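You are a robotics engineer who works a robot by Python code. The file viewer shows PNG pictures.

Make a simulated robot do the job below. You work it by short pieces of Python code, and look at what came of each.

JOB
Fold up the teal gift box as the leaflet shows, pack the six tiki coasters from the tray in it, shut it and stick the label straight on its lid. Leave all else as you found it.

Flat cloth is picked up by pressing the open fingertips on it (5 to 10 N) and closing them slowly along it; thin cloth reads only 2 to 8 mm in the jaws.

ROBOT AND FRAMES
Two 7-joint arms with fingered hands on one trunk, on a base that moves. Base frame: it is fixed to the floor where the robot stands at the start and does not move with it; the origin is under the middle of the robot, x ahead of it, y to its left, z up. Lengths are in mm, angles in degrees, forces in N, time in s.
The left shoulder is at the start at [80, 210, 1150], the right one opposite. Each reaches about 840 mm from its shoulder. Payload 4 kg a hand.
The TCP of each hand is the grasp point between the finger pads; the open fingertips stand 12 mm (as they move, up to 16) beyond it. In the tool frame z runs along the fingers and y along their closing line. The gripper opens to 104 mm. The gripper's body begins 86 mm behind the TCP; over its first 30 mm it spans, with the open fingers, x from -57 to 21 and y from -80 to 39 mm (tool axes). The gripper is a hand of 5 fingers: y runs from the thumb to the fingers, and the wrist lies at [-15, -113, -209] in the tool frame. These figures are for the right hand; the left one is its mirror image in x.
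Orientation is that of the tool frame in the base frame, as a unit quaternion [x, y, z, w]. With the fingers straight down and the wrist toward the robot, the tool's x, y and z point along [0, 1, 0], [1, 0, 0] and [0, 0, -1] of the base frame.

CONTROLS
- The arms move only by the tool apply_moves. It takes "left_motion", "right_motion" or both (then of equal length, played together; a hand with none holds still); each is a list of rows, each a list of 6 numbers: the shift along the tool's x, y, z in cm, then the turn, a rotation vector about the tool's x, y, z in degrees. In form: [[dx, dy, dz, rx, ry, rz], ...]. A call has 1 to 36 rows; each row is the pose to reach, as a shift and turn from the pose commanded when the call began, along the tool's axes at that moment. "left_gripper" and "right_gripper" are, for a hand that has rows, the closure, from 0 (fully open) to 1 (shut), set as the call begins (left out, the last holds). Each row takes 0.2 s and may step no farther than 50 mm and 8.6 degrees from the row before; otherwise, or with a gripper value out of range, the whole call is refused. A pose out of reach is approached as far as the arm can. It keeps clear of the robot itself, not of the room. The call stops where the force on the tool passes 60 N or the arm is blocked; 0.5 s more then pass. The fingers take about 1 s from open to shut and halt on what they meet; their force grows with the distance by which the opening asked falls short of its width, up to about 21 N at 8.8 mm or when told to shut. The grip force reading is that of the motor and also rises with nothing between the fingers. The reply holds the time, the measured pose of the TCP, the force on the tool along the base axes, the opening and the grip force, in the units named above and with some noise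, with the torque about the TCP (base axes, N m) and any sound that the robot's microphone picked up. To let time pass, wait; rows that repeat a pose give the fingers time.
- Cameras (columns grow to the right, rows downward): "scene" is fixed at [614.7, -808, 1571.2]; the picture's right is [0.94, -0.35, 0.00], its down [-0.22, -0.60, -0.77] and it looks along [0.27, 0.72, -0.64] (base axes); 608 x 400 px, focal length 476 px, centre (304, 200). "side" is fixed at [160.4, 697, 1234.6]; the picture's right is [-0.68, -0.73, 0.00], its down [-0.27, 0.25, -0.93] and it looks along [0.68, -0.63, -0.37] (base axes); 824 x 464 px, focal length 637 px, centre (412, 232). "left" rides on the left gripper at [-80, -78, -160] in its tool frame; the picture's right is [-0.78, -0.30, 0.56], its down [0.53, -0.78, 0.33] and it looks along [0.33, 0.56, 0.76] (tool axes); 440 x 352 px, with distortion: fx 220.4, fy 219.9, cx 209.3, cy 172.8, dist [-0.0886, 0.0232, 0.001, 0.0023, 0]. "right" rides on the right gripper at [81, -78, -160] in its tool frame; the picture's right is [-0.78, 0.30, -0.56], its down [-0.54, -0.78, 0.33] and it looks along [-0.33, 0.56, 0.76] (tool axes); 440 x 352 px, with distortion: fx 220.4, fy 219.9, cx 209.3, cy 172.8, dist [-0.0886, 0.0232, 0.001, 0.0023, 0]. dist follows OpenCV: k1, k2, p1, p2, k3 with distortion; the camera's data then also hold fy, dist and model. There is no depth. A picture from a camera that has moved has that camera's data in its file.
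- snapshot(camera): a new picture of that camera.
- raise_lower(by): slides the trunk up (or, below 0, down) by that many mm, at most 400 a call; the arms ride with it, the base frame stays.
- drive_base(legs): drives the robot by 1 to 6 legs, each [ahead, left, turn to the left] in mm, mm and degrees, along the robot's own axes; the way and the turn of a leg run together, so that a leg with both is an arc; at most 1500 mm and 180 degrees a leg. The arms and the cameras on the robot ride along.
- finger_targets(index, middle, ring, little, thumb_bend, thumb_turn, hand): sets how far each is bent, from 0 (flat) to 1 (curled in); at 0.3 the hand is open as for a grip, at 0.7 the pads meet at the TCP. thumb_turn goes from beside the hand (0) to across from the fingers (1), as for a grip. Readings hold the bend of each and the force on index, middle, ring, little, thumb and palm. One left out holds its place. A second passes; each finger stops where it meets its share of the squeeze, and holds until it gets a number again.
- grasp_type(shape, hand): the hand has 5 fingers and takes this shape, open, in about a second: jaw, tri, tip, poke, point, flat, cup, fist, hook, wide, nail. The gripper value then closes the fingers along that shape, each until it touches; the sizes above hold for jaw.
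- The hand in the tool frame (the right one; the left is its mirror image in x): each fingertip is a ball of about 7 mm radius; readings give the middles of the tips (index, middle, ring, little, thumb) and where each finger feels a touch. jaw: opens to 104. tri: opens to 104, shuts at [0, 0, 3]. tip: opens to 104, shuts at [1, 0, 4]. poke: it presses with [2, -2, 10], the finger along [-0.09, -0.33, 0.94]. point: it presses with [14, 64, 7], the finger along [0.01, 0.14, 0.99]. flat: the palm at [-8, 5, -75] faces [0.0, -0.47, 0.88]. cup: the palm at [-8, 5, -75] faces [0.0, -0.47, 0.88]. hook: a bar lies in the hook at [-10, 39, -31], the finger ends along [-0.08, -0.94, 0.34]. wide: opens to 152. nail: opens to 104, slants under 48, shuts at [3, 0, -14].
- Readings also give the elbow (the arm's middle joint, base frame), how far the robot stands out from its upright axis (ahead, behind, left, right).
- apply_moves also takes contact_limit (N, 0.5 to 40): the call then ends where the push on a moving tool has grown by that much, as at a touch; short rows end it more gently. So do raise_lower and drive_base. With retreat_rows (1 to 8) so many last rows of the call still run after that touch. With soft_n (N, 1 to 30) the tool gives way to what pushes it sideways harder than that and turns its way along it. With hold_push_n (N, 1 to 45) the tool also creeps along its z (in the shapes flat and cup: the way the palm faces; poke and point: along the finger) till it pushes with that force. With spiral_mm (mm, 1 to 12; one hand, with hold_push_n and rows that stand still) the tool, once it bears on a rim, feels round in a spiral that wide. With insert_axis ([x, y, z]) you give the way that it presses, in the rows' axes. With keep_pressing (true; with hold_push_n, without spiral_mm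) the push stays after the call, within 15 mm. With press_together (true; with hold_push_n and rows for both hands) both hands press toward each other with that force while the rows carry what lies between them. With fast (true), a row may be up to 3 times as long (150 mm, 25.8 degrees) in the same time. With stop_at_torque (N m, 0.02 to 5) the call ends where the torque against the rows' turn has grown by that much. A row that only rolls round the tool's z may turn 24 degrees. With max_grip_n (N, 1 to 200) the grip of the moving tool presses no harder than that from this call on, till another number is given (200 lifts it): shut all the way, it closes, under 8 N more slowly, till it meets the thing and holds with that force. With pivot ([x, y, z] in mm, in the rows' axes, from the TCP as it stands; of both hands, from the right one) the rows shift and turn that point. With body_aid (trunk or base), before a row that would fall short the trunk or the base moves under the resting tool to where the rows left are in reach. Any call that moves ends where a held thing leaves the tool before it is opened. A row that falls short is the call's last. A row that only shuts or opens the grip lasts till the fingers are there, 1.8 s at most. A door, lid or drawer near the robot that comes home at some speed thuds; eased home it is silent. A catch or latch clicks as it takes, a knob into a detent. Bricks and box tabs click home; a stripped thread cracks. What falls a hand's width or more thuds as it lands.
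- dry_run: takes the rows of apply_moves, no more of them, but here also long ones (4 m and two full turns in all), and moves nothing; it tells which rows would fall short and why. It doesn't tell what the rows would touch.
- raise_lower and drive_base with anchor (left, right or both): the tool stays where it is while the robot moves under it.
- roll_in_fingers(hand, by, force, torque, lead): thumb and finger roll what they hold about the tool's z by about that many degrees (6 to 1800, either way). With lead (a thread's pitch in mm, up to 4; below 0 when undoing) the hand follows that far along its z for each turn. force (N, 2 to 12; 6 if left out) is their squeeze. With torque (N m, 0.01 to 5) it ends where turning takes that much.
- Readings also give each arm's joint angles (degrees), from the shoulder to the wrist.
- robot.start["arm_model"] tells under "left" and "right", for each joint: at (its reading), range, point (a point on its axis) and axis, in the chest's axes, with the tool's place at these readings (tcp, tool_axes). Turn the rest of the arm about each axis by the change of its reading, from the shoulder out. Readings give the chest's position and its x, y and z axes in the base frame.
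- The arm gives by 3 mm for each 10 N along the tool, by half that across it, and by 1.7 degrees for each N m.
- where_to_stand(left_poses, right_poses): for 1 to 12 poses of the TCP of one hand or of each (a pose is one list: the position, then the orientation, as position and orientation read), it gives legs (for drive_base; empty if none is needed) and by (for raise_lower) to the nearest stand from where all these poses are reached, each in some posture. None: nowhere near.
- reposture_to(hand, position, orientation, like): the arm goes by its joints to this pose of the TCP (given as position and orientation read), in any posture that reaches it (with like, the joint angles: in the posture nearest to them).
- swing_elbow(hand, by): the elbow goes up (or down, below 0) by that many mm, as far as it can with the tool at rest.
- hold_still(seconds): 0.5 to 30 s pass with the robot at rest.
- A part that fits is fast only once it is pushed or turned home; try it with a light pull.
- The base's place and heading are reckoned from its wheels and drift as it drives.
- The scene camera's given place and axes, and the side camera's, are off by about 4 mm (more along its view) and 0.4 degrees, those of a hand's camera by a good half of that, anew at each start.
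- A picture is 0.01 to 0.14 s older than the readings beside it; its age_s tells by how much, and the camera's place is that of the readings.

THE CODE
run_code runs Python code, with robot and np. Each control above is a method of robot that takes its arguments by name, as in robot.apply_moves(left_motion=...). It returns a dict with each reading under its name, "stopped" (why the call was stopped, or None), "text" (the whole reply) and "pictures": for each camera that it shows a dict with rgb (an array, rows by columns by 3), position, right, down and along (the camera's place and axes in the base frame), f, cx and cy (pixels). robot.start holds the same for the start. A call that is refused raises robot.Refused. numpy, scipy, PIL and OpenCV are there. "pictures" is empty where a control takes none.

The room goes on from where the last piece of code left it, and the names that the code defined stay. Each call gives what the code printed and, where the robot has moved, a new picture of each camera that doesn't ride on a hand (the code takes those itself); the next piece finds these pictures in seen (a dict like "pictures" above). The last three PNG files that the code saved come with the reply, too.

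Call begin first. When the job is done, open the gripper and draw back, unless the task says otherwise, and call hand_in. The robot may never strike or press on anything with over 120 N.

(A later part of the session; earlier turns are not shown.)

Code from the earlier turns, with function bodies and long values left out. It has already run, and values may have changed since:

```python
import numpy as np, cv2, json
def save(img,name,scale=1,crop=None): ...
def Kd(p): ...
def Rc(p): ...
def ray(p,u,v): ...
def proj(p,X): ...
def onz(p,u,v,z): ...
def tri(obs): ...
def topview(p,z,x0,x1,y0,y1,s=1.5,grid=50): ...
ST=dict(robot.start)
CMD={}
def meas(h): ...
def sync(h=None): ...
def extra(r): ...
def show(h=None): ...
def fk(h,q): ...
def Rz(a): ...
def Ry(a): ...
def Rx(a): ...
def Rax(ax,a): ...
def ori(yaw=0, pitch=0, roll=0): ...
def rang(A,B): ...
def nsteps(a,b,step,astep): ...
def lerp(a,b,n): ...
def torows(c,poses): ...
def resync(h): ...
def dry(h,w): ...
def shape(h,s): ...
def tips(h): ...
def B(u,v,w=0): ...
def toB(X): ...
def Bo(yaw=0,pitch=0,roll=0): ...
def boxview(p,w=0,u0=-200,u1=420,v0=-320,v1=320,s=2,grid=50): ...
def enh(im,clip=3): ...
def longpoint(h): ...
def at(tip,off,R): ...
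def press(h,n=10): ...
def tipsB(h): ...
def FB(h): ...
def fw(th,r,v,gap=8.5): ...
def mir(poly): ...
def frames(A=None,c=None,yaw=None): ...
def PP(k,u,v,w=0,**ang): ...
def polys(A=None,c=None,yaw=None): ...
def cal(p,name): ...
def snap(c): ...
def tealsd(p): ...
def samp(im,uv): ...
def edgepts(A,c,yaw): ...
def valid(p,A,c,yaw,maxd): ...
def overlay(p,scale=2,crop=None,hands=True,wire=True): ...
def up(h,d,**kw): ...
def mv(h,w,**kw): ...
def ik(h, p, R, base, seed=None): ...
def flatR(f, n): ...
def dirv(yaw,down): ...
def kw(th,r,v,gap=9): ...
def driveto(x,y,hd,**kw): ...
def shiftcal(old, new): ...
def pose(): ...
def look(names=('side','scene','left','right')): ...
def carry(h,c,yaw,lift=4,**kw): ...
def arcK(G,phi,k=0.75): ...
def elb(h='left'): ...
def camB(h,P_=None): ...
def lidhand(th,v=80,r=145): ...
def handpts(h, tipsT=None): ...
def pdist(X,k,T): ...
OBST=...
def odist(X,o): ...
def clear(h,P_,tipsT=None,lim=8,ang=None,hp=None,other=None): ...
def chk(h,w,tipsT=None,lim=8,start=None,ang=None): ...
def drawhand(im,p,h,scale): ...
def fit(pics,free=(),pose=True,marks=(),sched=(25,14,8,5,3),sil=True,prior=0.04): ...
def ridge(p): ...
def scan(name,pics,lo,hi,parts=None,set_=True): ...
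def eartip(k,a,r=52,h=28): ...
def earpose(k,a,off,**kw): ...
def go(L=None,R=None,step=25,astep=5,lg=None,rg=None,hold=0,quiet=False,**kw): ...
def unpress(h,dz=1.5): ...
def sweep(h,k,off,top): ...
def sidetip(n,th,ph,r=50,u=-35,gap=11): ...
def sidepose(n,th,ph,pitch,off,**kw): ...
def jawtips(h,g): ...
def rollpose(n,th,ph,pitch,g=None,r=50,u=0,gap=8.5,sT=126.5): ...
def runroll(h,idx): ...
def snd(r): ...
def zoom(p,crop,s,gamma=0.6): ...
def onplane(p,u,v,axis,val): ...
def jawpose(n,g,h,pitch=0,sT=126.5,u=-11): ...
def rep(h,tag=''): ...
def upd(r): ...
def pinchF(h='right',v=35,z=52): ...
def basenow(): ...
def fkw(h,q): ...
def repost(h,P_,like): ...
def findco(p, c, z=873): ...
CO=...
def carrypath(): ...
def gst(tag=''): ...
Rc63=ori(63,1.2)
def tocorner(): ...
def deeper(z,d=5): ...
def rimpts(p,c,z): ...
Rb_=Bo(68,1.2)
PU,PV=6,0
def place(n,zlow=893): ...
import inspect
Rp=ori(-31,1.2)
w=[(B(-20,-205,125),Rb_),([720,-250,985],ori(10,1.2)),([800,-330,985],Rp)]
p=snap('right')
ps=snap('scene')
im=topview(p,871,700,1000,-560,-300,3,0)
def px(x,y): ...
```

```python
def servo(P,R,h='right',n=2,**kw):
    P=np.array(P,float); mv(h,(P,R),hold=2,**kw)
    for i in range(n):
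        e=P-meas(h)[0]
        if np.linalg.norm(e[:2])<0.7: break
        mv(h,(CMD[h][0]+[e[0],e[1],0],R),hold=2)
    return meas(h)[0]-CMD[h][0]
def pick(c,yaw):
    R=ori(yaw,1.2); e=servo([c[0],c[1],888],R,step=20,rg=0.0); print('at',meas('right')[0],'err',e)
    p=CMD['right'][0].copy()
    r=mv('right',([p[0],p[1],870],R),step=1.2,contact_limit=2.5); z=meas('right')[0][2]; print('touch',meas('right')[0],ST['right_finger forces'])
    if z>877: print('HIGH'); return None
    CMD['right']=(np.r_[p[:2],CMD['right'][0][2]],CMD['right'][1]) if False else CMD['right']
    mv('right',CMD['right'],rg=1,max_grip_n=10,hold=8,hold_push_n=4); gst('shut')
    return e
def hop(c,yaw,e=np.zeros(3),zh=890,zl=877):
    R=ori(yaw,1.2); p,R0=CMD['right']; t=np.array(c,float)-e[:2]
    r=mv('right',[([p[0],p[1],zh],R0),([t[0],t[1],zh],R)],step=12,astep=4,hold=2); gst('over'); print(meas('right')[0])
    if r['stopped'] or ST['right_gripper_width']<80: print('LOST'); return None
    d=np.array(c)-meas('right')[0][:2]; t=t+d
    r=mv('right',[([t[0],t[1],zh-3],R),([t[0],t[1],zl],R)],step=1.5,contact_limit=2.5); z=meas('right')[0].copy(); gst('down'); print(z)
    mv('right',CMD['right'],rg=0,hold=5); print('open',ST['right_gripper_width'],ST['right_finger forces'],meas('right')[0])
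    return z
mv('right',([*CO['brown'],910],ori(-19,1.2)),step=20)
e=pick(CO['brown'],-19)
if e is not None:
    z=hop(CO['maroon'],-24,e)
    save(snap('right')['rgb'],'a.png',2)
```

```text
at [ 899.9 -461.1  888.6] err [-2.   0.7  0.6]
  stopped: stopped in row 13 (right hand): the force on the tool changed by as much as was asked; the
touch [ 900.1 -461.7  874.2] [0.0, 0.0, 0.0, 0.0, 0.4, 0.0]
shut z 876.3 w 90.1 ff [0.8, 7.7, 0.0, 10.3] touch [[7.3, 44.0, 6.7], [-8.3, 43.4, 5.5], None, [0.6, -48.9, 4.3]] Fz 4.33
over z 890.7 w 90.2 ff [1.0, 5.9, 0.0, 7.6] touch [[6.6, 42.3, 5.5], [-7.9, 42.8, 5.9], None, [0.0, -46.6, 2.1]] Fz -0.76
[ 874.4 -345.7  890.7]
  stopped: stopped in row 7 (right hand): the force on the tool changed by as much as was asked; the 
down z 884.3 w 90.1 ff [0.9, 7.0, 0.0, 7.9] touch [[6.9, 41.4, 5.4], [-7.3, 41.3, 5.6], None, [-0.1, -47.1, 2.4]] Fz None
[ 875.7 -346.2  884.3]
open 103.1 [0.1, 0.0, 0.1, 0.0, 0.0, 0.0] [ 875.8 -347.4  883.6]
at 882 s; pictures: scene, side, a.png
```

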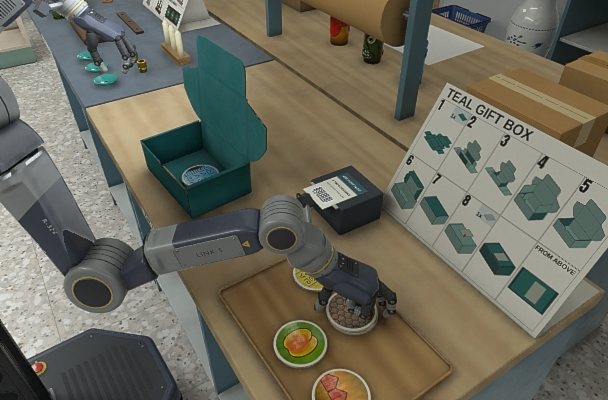

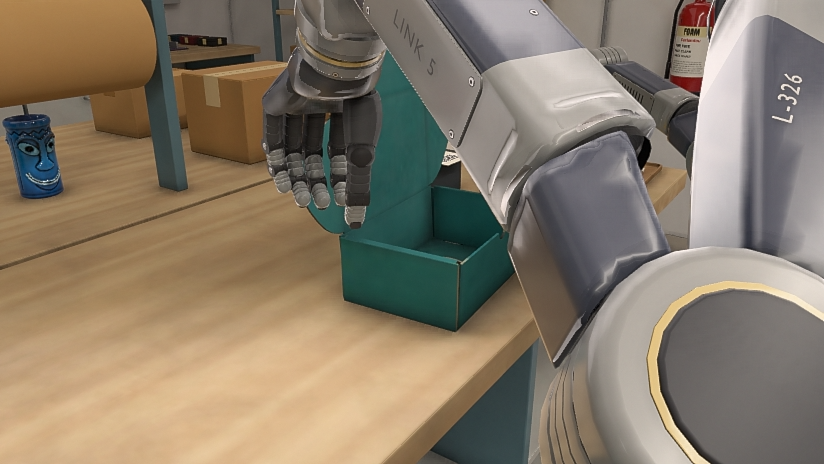

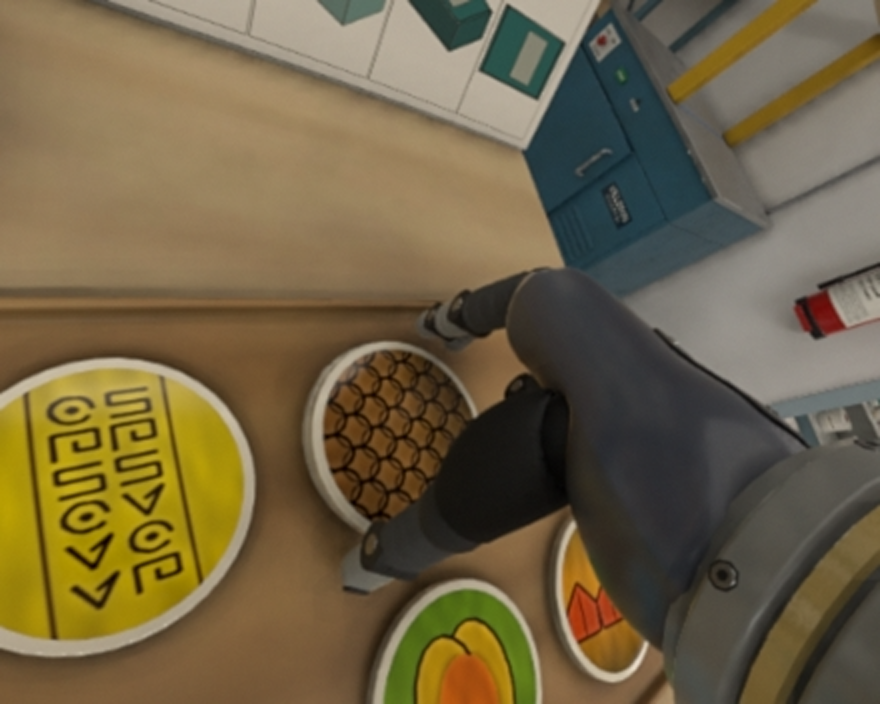

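```python
p=snap('right'); print(findco(p,CO['maroon'],880))
def deep(c,R,z=880.7):
    servo([c[0],c[1],z],R,step=2); d=z-meas('right')[0][2]
    if abs(d)>0.5: up('right',d,hold=2)
    print('deep',meas('right')[0],ST['right_finger forces'])
    mv('right',CMD['right'],rg=1,max_grip_n=10,hold=8); gst('shut'); print(ST['right_fingertips'])
    up('right',13,step=3,hold=3); gst('lift')
c,_=findco(p,CO['maroon'],880)
deep(c,ori(-24,1.2))
save(snap('right')['rgb'],'a.png',2)
```

```text
(array([ 873., -345.]), 36.9)
deep [ 872.1 -346.   880.3] [0.0, 0.0, 0.1, 0.0, 0.0, 0.0]
shut z 880.3 w 89.8 ff [2.6, 5.0, 0.0, 7.8] touch [[6.5, 45.9, 0.5], [-7.4, 44.5, 4.0], None, [0.1, -42.8, 1.1]] Fz 0.05
[[8.6, 51.8, 5.6], [-8.9, 50.1, 3.8], [-25.1, -6.3, -65.5], [-36.5, -6.5, -69.4], [0.1, -49.3, 4.4]]
lift z 891.6 w 89.8 ff [2.6, 5.1, 0.0, 7.6] touch [[6.7, 46.5, 0.3], [-7.8, 44.7, 3.8], None, [-0.1, -43.2, 1.0]] Fz -0.99
at 889 s; pictures: scene, side, a.png
```

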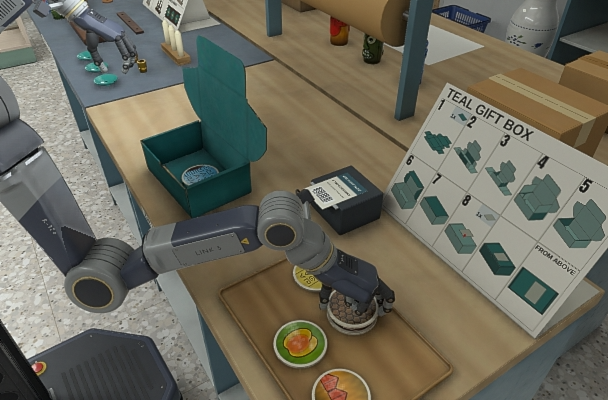

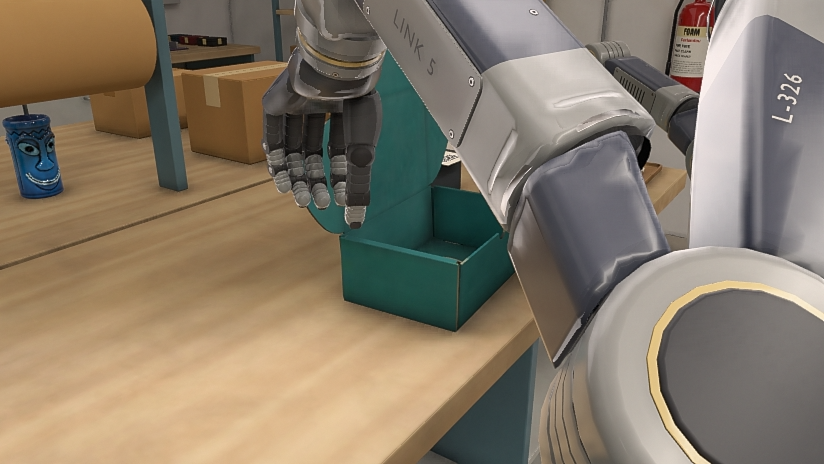

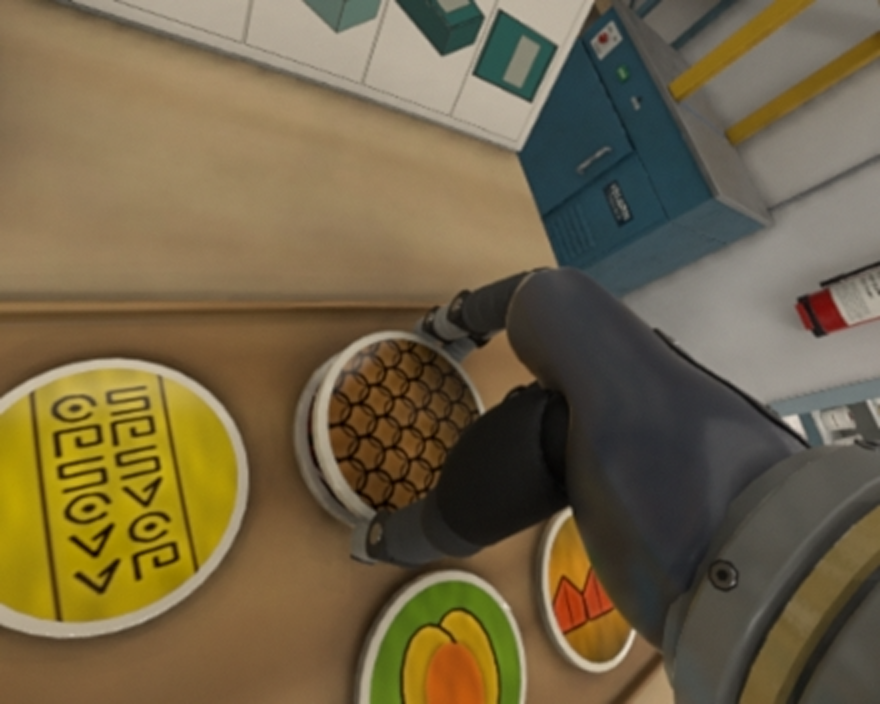

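```python
w=[([790,-300,893],ori(30,1.2)),([735,-200,893],Rb_)]
chk('right',w)
mv('right',w,step=12,astep=4,hold=2); gst('moved')
pics=look(('side','scene')); fit(pics,sched=(8,5,3))
```

```text
seg 0 {'tray': (0, 'index3')}
  seg 1 {'tray': (0, 'index3')}
moved z 891.7 w 89.8 ff [2.4, 5.5, 0.0, 7.7] touch [[6.8, 45.1, 0.2], [-7.1, 44.8, 4.4], None, [0.3, -43.4, 1.3]] Fz -1.14
fit c [690.8 149.5 862. ] yaw 17.8 {} n [118, 172] rms 0.76
at 895 s; pictures: scene, side
```

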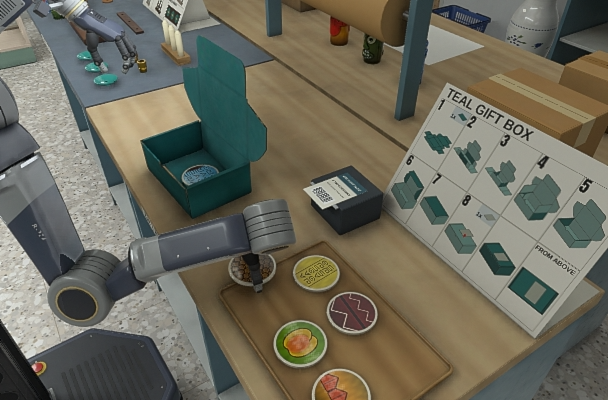

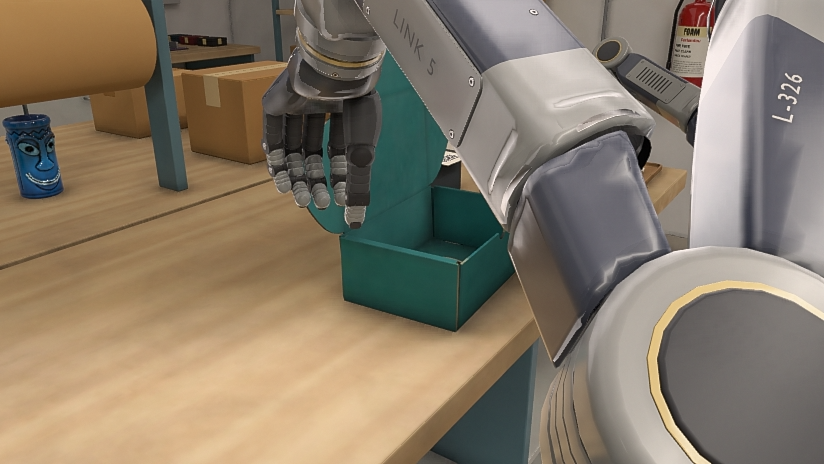

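```python
ok=place(1); p=snap('right'); print(ok, toB(np.r_[findco(p,B(PU,PV)[:2],862+15.5)[0],862])); save(p['rgb'],'a.png',2)
```

```text
seg 0 {'tray': (2, 'thumb2')}
above z 895.8 w 89.3 ff [2.4, 5.4, 0.0, 7.9] touch [[7.6, 44.7, 1.7], [-6.8, 44.4, 3.4], None, [-0.2, -44.1, 2.4]] Fz -1.44
[ 4.4  0.1 33.8]
  stopped: stopped in row 14 (right hand): the force on the tool changed by as much as was asked; the
down [ 6.4 -0.4 16.3] [-0.6, -1.8, 1.1] 88.6
open 103.6 [0.0, 0.0, 0.0, 0.0, 0.1, 0.0]
True [7.6 0.  0. ]
at 914 s; pictures: scene, side, a.png
```

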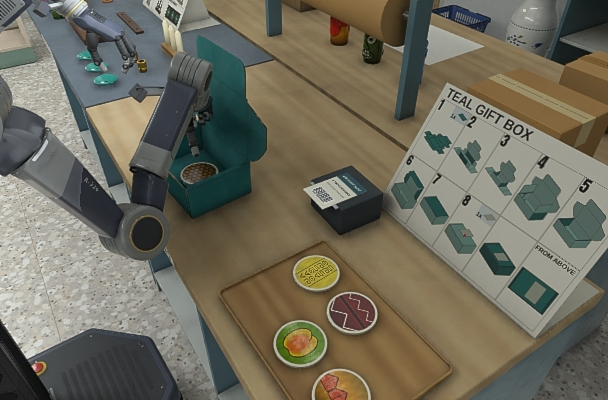

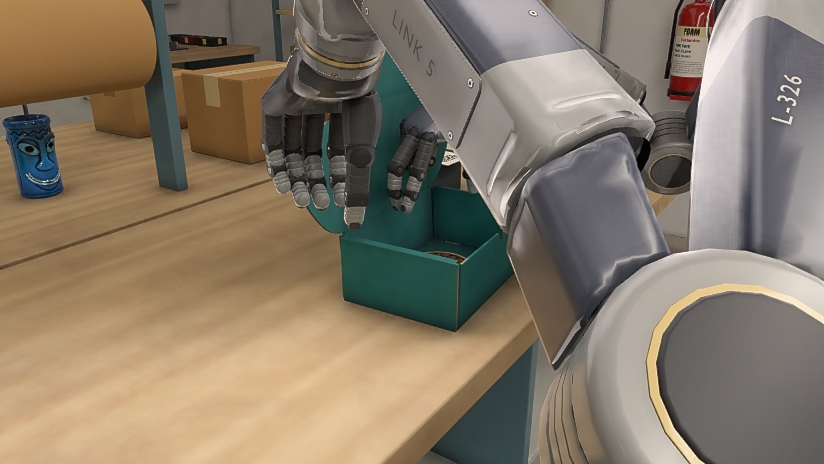

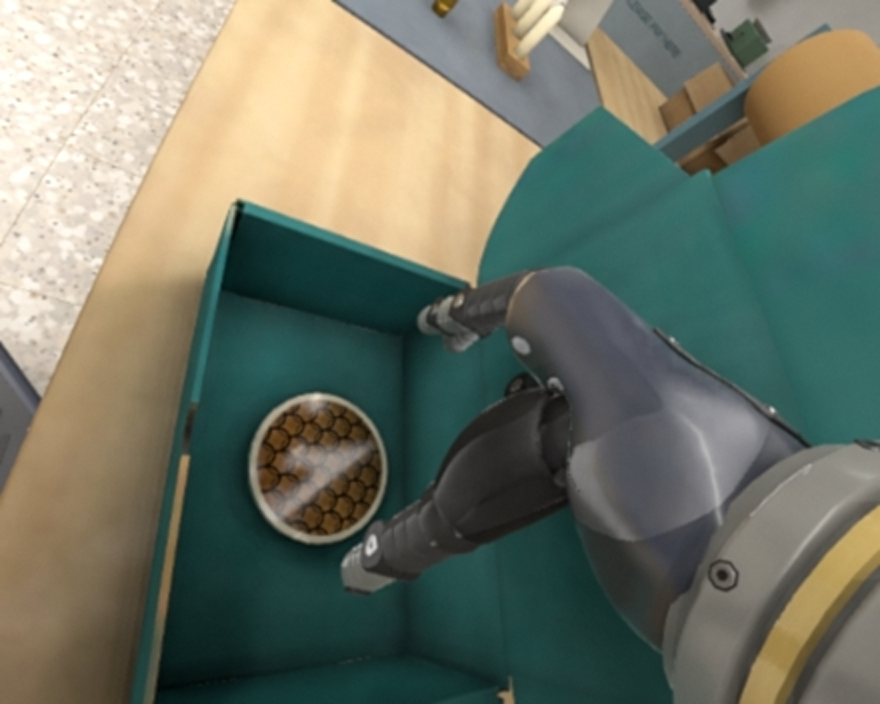

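```python
def out(c,yaw):
    w=[(B(-20,-205,125),Rb_),([c[0],c[1],915],ori(yaw,1.2))]
    chk('right',w); mv('right',w,step=30,astep=6,hold=2)
    p=snap('right'); return p
p=out(CO['orange'],47); c,s=findco(p,CO['orange']); g,s2=findco(p,CO['green']); print(c,s,g,s2)
e=pick(CO['orange'],47)
if e is not None:
    z=hop(CO['green'],50,e)
    p=snap('right'); c,s=findco(p,CO['green'],880); print(c,s); save(p['rgb'],'a.png',2)
```

```text
[ 793.  -481.5] 51.9 [ 767. -375.] 59.0
at [ 791.9 -480.7  889. ] err [-1.5 -0.6  1. ]
  stopped: stopped in row 14 (right hand): the force on the tool changed by as much as was asked; the
touch [ 793.5 -481.7  875.1] [0.0, 0.0, 0.0, 0.1, 0.4, 0.0]
shut z 874.9 w 82.7 ff [4.6, 5.2, 0.0, 12.8] touch [[8.2, 42.0, 3.9], [-8.3, 43.3, 3.6], None, [-0.4, -48.9, 4.0]] Fz 4.65
over z 890.1 w 82.6 ff [5.6, 5.4, 0.0, 11.0] touch [[7.6, 42.5, 3.8], [-9.3, 43.3, 3.6], None, [-0.4, -45.6, 2.2]] Fz -0.8
[ 768.7 -373.2  890.1]
  stopped: stopped in row 8 (right hand): the force on the tool changed by as much as was asked; the 
down z 883.5 w 82.4 ff [5.4, 5.3, 0.0, 11.0] touch [[7.9, 43.5, 4.1], [-9.3, 43.0, 4.1], None, [-0.9, -46.0, 2.0]] Fz None
[ 765.  -371.2  883.5]
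open 95.5 [0.0, 0.1, 0.0, 0.1, 0.0, 0.0] [ 765.2 -371.2  883.5]
[ 765.5 -373. ] 36.0
at 938 s; pictures: scene, side, a.png
```

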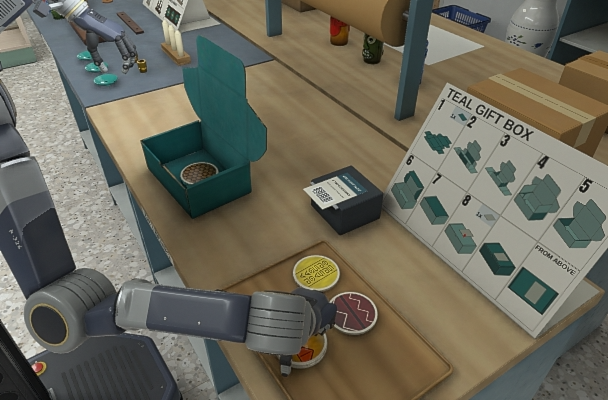

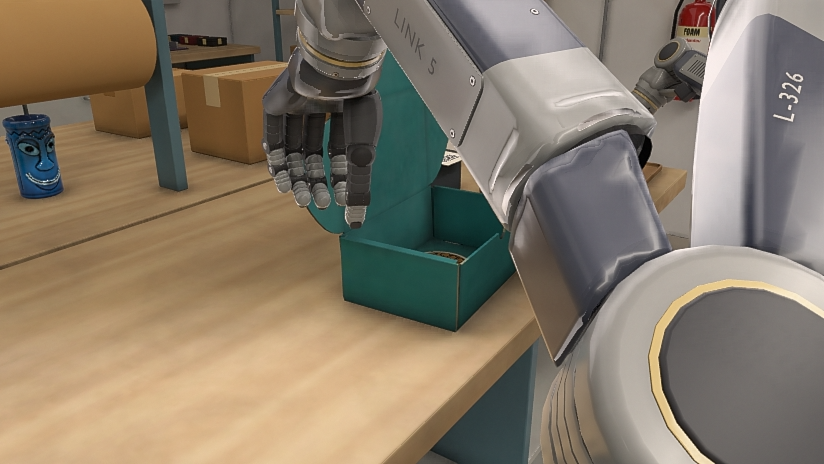

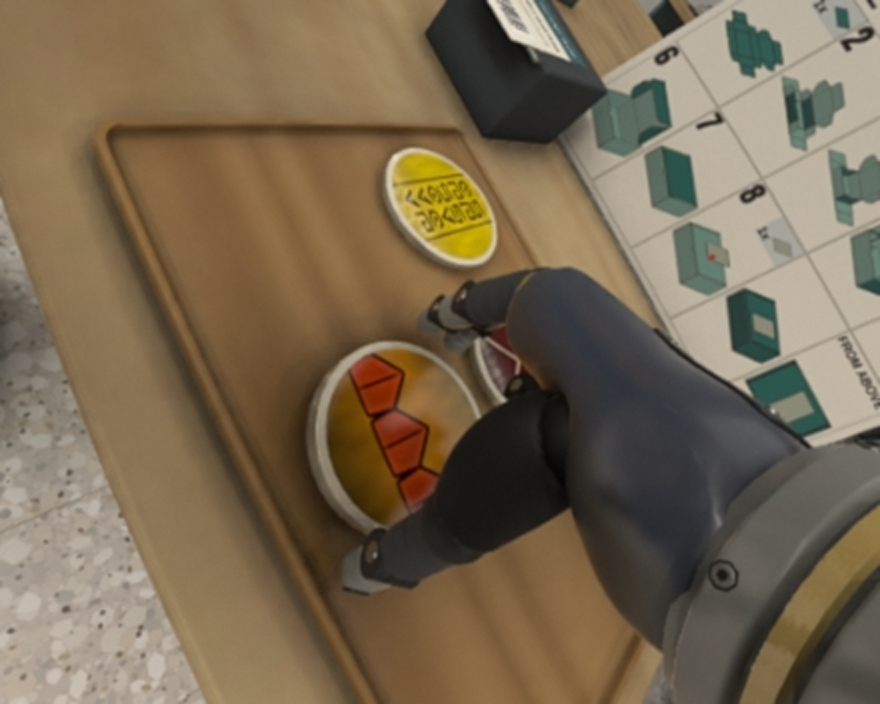

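```python
def place(n,zlow=893):
    w=[(np.r_[B(-30,-225)[:2],zlow],Rb_),(B(-20,-205,112),Rb_),(B(PU,PV,112),Rb_)]
    chk('right',w+[(B(PU,PV,14+7.5*n),Rb_)],lim=0)
    for x in w:
        r=mv('right',x,step=14,astep=4)
        if r['stopped'] or ST['right_gripper_width']<72: print('LOST'); return False
    mv('right',(B(PU,PV,8+7.5*n+16),Rb_),step=10,hold=2); gst('above'); print(toB(meas('right')[0]))
    r=mv('right',(B(PU,PV,7.3*n+2),Rb_),step=1.5,contact_limit=2.5); print('down',toB(meas('right')[0]),ST['right_ft_force'],ST['right_gripper_width'])
    mv('right',CMD['right'],rg=0.0,hold=5); print('open',ST['right_gripper_width'],ST['right_finger forces'])
    mv('right',(B(PU,PV,115),Rb_),step=12); return True
deep(c,ori(50,1.2))
mv('right',([735,-200,893],Rb_),step=12,astep=4,hold=2); gst('moved')
```

```text
deep [ 764.9 -371.7  881.1] [0.0, 0.0, 0.0, 0.0, 0.0, 0.0]
shut z 881.1 w 82.9 ff [5.1, 5.0, 0.1, 10.1] touch [[7.3, 42.4, 4.0], [-8.0, 44.3, 3.8], None, [0.8, -44.6, 2.3]] Fz -0.13
[[8.9, 48.1, 3.6], [-9.0, 48.9, 3.2], [-25.5, -5.1, -64.9], [-37.3, -5.6, -69.5], [0.1, -50.0, 2.7]]
lift z 892.5 w 82.9 ff [5.2, 5.0, 0.0, 10.2] touch [[8.1, 42.7, 3.6], [-9.3, 44.4, 4.5], None, [-0.1, -44.4, 2.2]] Fz -1.04
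moved z 892.9 w 82.3 ff [5.4, 4.7, 0.0, 10.1] touch [[6.8, 43.0, 4.6], [-8.5, 43.5, 3.9], None, [-0.4, -45.5, 1.2]] Fz -0.6
at 950 s; pictures: scene, side
```

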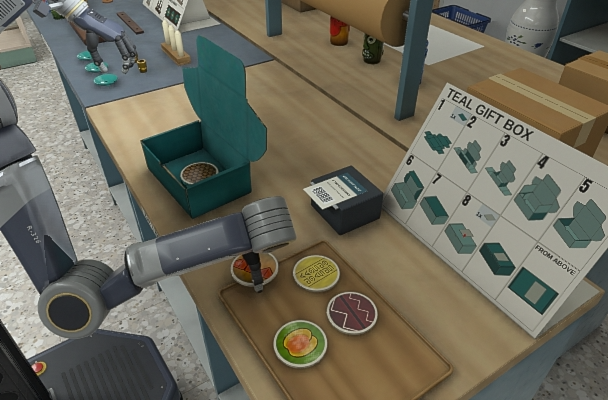

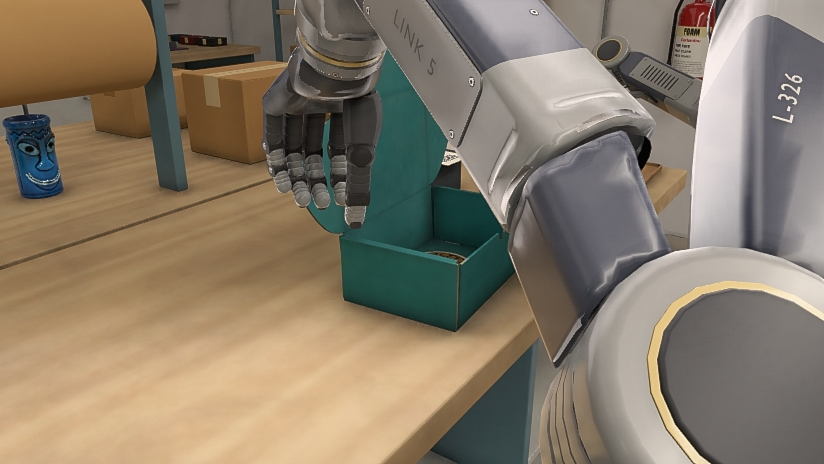

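```python
p=snap('right'); y,s=findco(p,CO['yellow']); print(y,s); CO['yellow']=tuple((y+np.array(CO['yellow']))/2)
z=hop(CO['yellow'],59,zh=892)
p=snap('right'); c,s=findco(p,CO['yellow'],880); print(c,s)
deep(c,ori(59,1.2),879.0)
save(snap('right')['rgb'],'a.png',2)
```

```text
[ 848. -238.] 40.8
over z 891.4 w 80.9 ff [5.6, 4.7, 0.0, 10.1] touch [[7.9, 43.2, 3.9], [-7.6, 43.0, 3.5], None, [0.0, -44.4, 0.7]] Fz -1.02
[ 849.4 -237.6  891.4]
  stopped: stopped in row 11 (right hand): the force on the tool changed by as much as was asked; the
down z 881.3 w 81.1 ff [5.8, 5.5, 0.0, 10.4] touch [[7.2, 43.3, 3.9], [-8.5, 43.8, 3.9], None, [0.5, -44.9, 1.1]] Fz None
[ 843.9 -237.5  881.3]
open 97.7 [0.0, 0.0, 0.1, 0.0, 0.0, 0.1] [ 843.9 -237.8  881.3]
[ 845.  -238.2] 37.6
deep [ 842.9 -237.8  877.4] [0.0, 0.0, 0.0, 0.0, 0.0, 0.1]
shut z 877.6 w 81.4 ff [4.9, 4.7, 0.0, 10.4] touch [[7.6, 46.1, 2.4], [-8.5, 46.3, 4.3], None, [-0.6, -43.4, 1.8]] Fz 0.18
[[8.2, 48.9, 3.5], [-8.8, 51.0, 4.0], [-24.6, -5.7, -65.8], [-37.0, -5.6, -69.8], [0.0, -48.1, 2.7]]
lift z 890.8 w 80.3 ff [5.2, 4.0, 0.0, 9.8] touch [[7.5, 45.3, 1.2], [-7.8, 46.7, 0.9], None, [-1.0, -42.2, 1.3]] Fz -0.83
at 965 s; pictures: scene, side, a.png
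```

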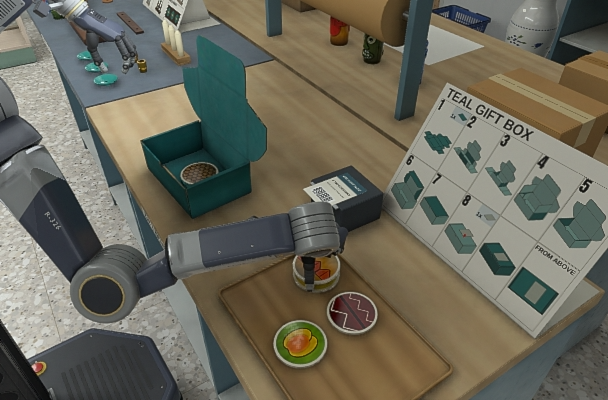

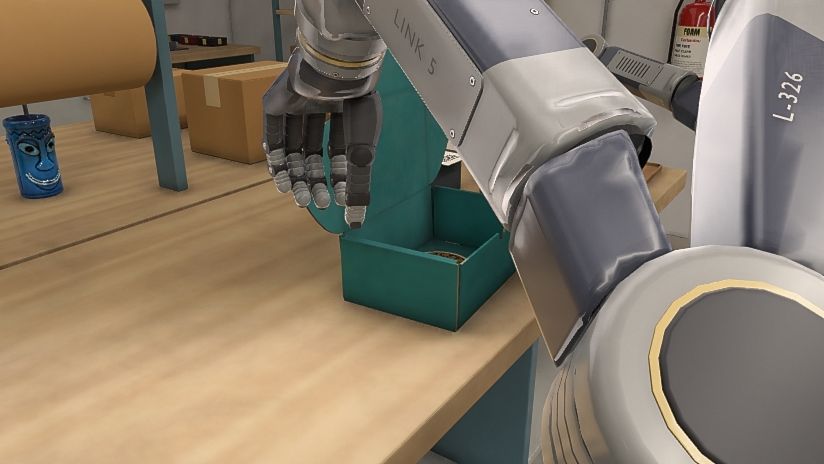

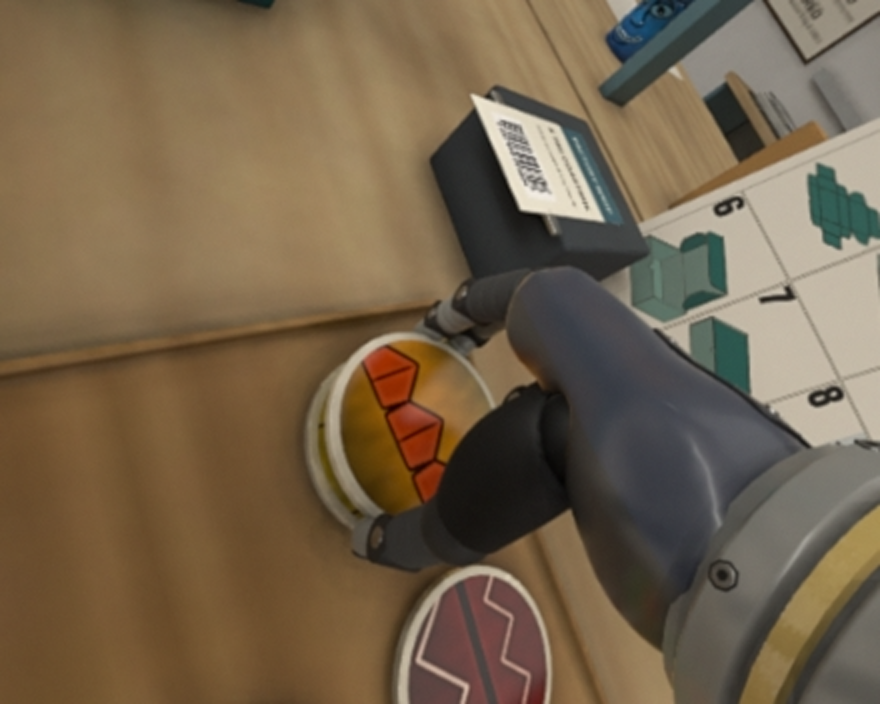

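```python
mv('right',([750,-190,893],Rb_),step=12,astep=4,hold=2); gst('moved')
ok=place(2); p=snap('right'); print(ok, toB(np.r_[findco(p,B(PU,PV)[:2],862+23)[0],862])); save(p['rgb'],'a.png',2)
```

```text
moved z 892.6 w 82.6 ff [5.5, 4.0, 0.0, 9.5] touch [[8.0, 43.7, -0.1], [-8.0, 46.2, 0.9], None, [-0.3, -43.2, 1.3]] Fz -0.94
above z 900.3 w 82.7 ff [5.5, 3.8, 0.0, 9.5] touch [[7.2, 44.3, -0.1], [-8.5, 45.9, 0.9], None, [-0.3, -42.7, 1.0]] Fz -1.12
[ 9.1 -1.7 38.3]
  stopped: stopped in row 10 (right hand): the force on the tool changed by as much as was asked; the
down [ 7.8 -2.1 25.7] [-0.9, -0.6, -0.3] 82.7
open 103.1 [0.0, 0.0, 0.0, 0.0, 0.1, 0.1]
True [13.3 -0.2  0. ]
at 985 s; pictures: scene, side, a.png
```

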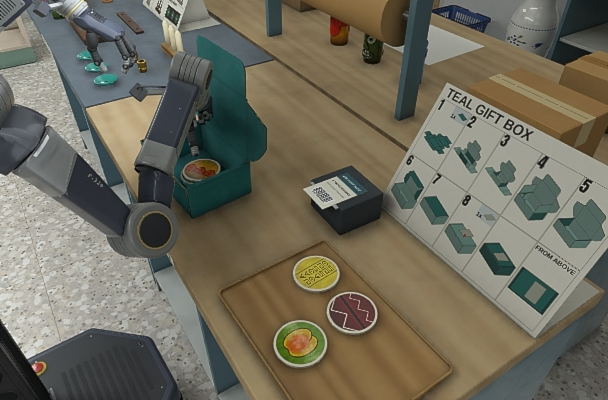

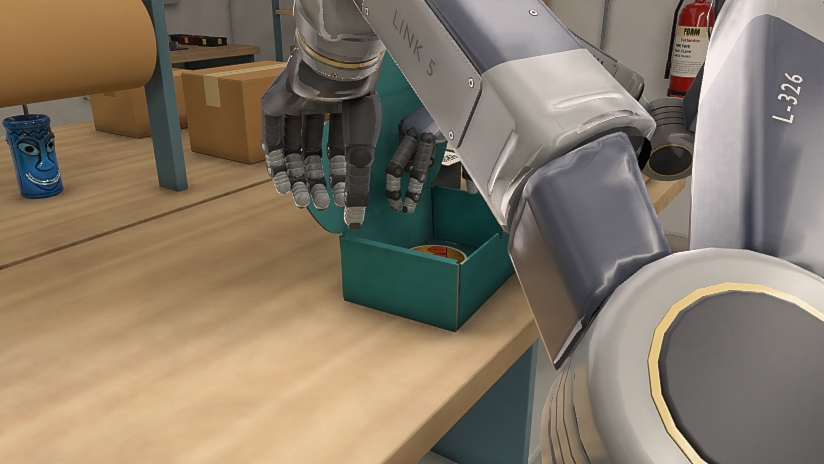

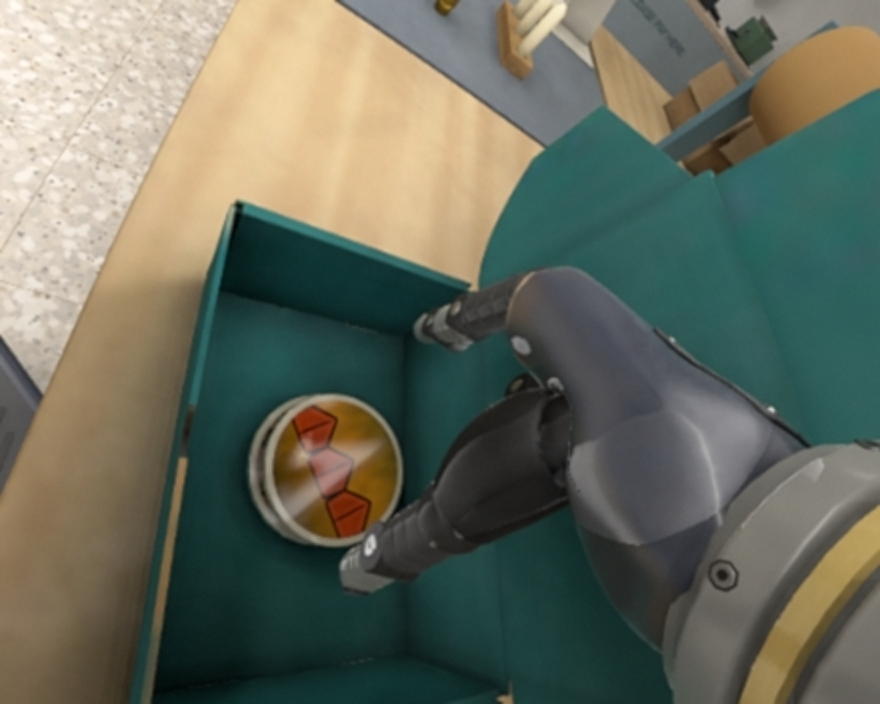

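```python
p=out(CO['maroon'],55); c,s=findco(p,CO['maroon']); g,s2=findco(p,CO['yellow']); print(c,s,g,s2)
CO['maroon']=tuple(c); CO['yellow']=tuple(g)
e=pick(CO['maroon'],55)
if e is not None:
    z=hop(CO['yellow'],59,e)
    p=snap('right'); c,s=findco(p,CO['yellow'],880); print(c,s); save(p['rgb'],'a.png',2)
    if z is not None and s>25:
        deep(c,ori(59,1.2),880.0)
```

```text
[ 872.5 -345.5] 47.2 [ 846.5 -238.8] 60.0
at [ 870.6 -345.4  890.4] err [1.8 1.3 2.4]
  stopped: stopped in row 15 (right hand): the force on the tool changed by as much as was asked; the
touch [ 870.8 -345.3  876.3] [0.0, 0.0, 0.0, 0.0, 1.1, 0.0]
shut z 876.7 w 82.8 ff [4.7, 4.9, 0.1, 12.8] touch [[7.1, 43.2, 2.8], [-8.0, 45.1, 4.8], None, [0.9, -48.3, 4.9]] Fz 4.31
over z 887.5 w 82.8 ff [5.2, 5.4, 0.2, 10.6] touch [[7.6, 44.0, 3.8], [-8.3, 44.0, 4.6], None, [-0.7, -45.2, 2.1]] Fz -0.56
[ 846.2 -239.9  887.5]
  stopped: stopped in row 7 (right hand): the force on the tool changed by as much as was asked; the 
down z 884.0 w 82.8 ff [5.1, 5.7, 0.0, 10.5] touch [[7.1, 43.8, 4.3], [-8.0, 44.7, 4.1], None, [-1.7, -45.3, 2.1]] Fz None
[ 846.1 -238.8  884. ]
open 99.5 [0.1, 0.0, 0.0, 0.1, 0.1, 0.0] [ 846.2 -238.8  883.7]
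[ 850.  -239.8] 33.9
deep [ 847.8 -239.3  880.2] [0.0, 0.0, 0.0, 0.0, 0.0, 0.0]
shut z 880.3 w 86.1 ff [5.1, 5.0, 0.0, 8.8] touch [[9.7, 41.7, 3.9], [-8.6, 41.4, 4.3], None, [-0.1, -46.0, -3.4]] Fz 0.38
[[9.2, 46.9, 3.9], [-8.4, 46.9, 3.6], [-25.9, -5.8, -64.7], [-37.4, -5.9, -70.8], [-0.1, -53.0, 3.6]]
lift z 890.2 w 86.2 ff [4.6, 4.5, 0.0, 9.2] touch [[9.2, 42.1, 4.1], [-8.1, 42.2, 3.6], None, [-0.3, -47.6, -2.6]] Fz -1.0
at 1013 s; pictures: scene, side, a.png
```

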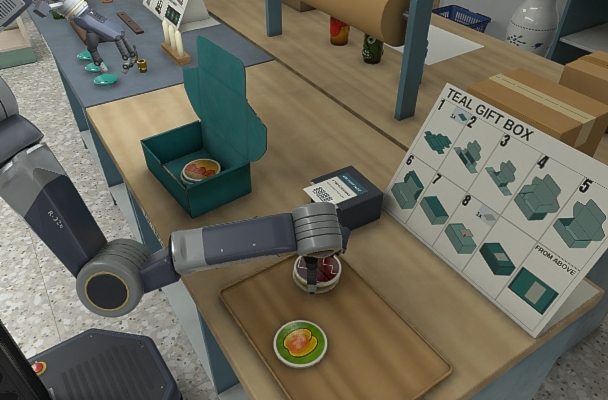

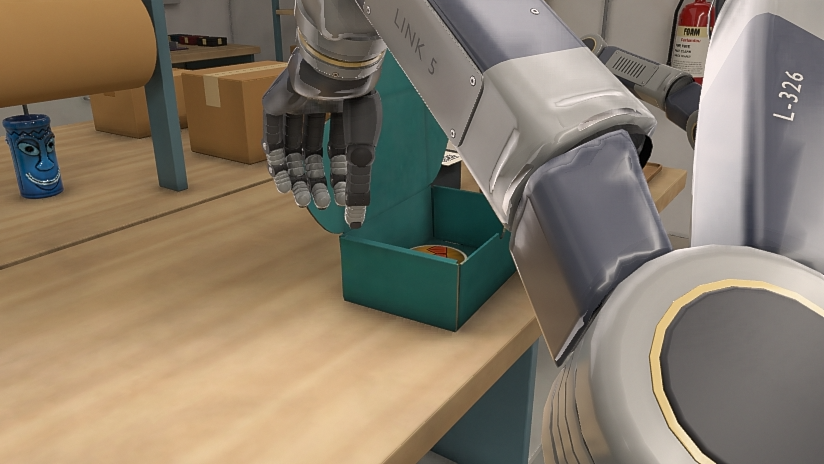

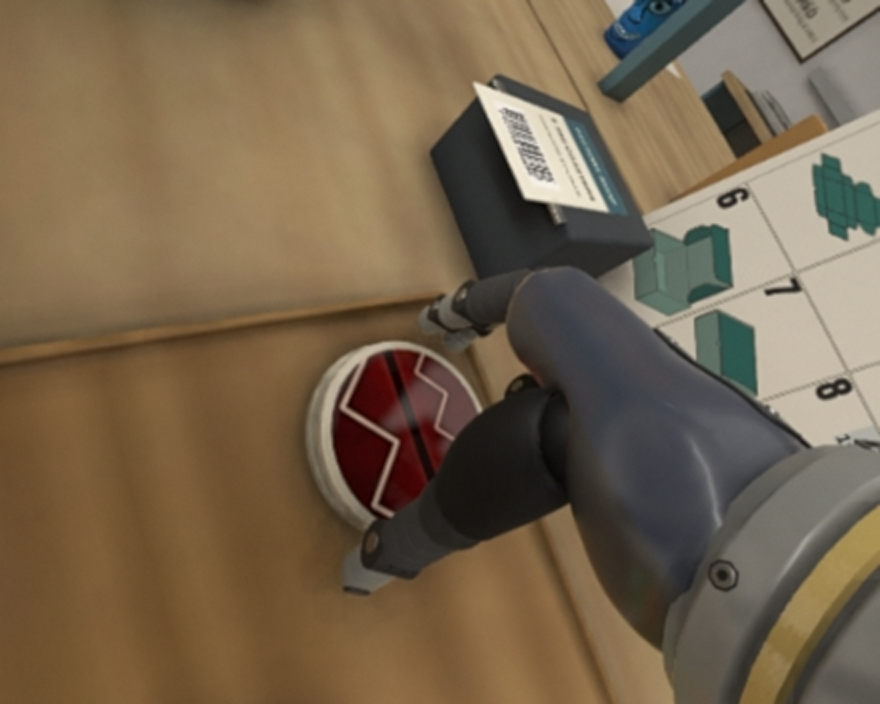

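```python
save(snap('right')['rgb'],'a.png',2)
mv('right',([750,-190,893],Rb_),step=12,astep=4,hold=2); gst('moved'); print(ST['right_fingertips'])
save(snap('right')['rgb'],'b.png',2)
```

```text
moved z 892.3 w 84.2 ff [5.1, 4.4, 0.1, 9.4] touch [[8.0, 41.4, 4.1], [-8.2, 42.6, 4.1], None, [-0.1, -47.3, -2.7]] Fz -0.55
[[9.1, 46.5, 3.4], [-8.9, 46.8, 3.1], [-25.2, -3.1, -65.4], [-37.4, -5.9, -70.8], [-0.1, -53.0, 3.6]]
at 1015 s; pictures: scene, side, a.png, b.png
```

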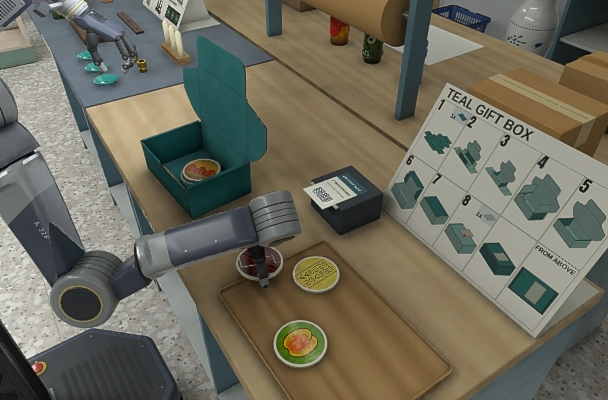

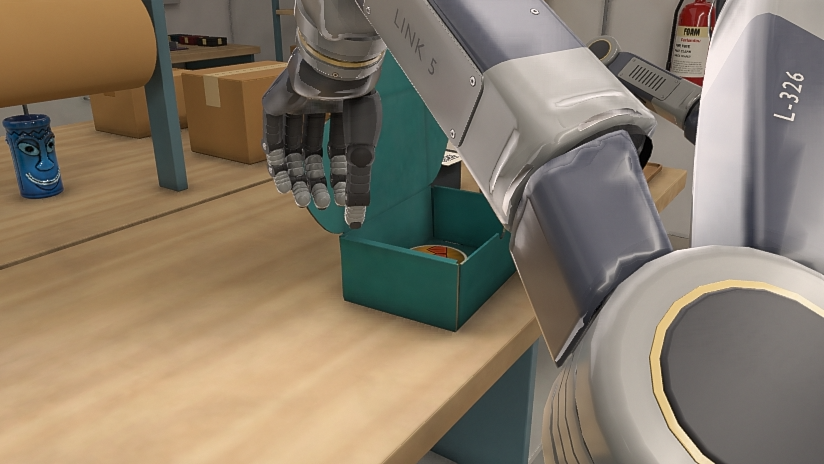

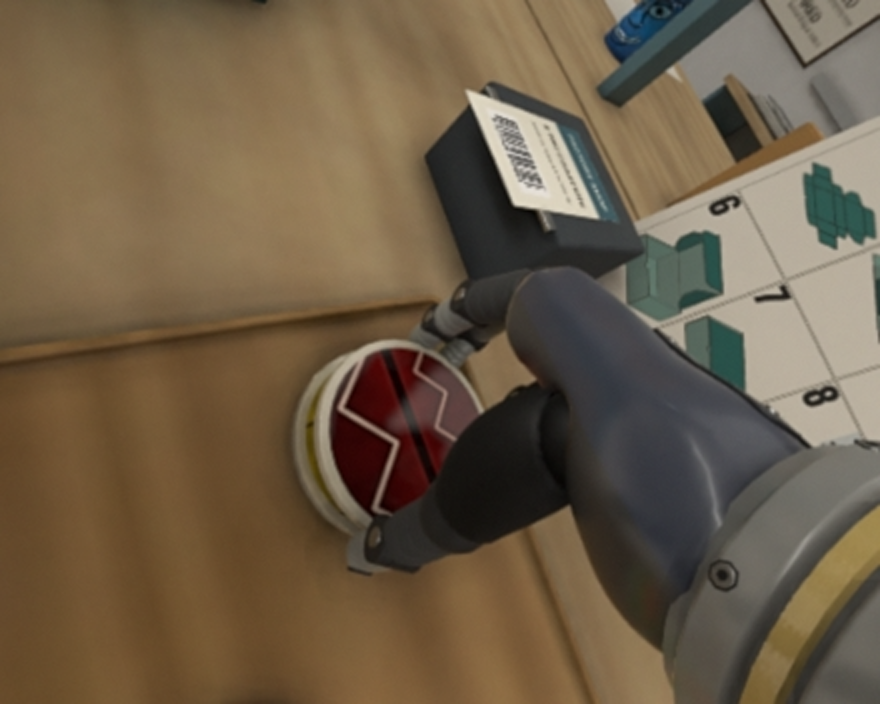

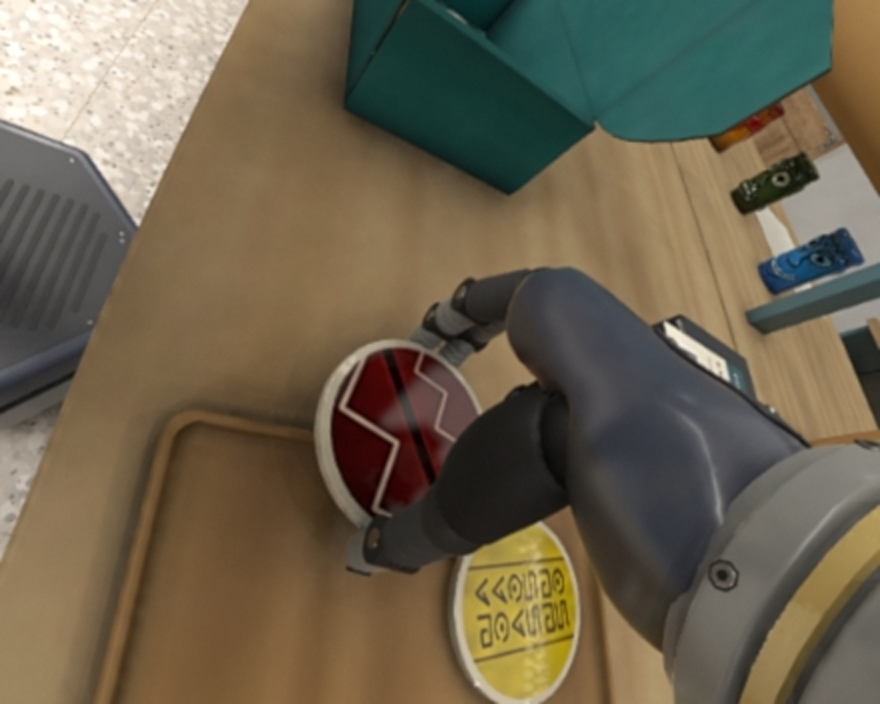

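```python
ok=place(3); p=snap('right'); print(ok, toB(np.r_[findco(p,B(PU,PV)[:2],862+31)[0],862])); save(p['rgb'],'a.png',2)
if ok:
    p=out(CO['green'],55); c,s=findco(p,CO['green']); g,s2=findco(p,CO['yellow']); print(c,s,g,s2)
    CO['green']=tuple(c); CO['yellow']=tuple(g)
    e=pick(CO['green'],55)
    if e is not None:
        z=hop(CO['yellow'],59,e,zh=891)
        p=snap('right'); c,s=findco(p,CO['yellow'],880); print(c,s); save(p['rgb'],'b.png',2)
```

```text
above z 907.8 w 86.5 ff [4.8, 4.4, 0.1, 9.0] touch [[7.9, 41.2, 4.2], [-8.1, 42.8, 3.8], None, [-0.4, -46.8, -2.1]] Fz -1.26
[ 6.3  0.7 45.8]
  stopped: stopped in row 10 (right hand): the force on the tool changed by as much as was asked; the
down [ 5.8  1.1 33.7] [-0.4, -0.3, 0.2] 86.8
open 101.2 [0.1, 0.0, 0.0, 0.0, 0.0, 0.1]
True [ 6.2 -1.1  0. ]
[ 766.5 -372. ] 47.0 [ 846.  -240.2] 54.5
at [ 765.2 -372.7  887.6] err [-1.9 -0.6 -0.4]
  stopped: stopped in row 13 (right hand): the force on the tool changed by as much as was asked; the
touch [ 765.3 -372.8  875.4] [0.1, 0.1, 0.0, 0.1, 0.2, 0.0]
shut z 876.5 w 88.2 ff [1.4, 5.7, 0.0, 10.7] touch [[7.5, 45.3, 4.8], [-9.5, 44.4, 4.7], None, [0.8, -48.4, 5.2]] Fz 4.19
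over z 888.3 w 88.2 ff [2.6, 5.3, 0.0, 8.4] touch [[7.6, 44.6, 4.6], [-8.6, 44.3, 4.7], None, [-0.7, -44.5, 2.1]] Fz -1.13
[ 848.  -239.5  888.3]
  stopped: stopped in row 8 (right hand): the force on the tool changed by as much as was asked; the 
down z 884.1 w 87.8 ff [2.8, 5.6, 0.0, 8.8] touch [[6.8, 44.7, 3.6], [-8.1, 44.8, 3.7], None, [1.1, -44.2, 1.9]] Fz None
[ 846.  -238.   884.1]
open 103.5 [0.2, 0.0, 0.1, 0.0, 0.0, 0.0] [ 846.1 -238.1  884. ]
[ 845.  -238.2] 35.2
at 1054 s; pictures: scene, side, a.png, b.png
```

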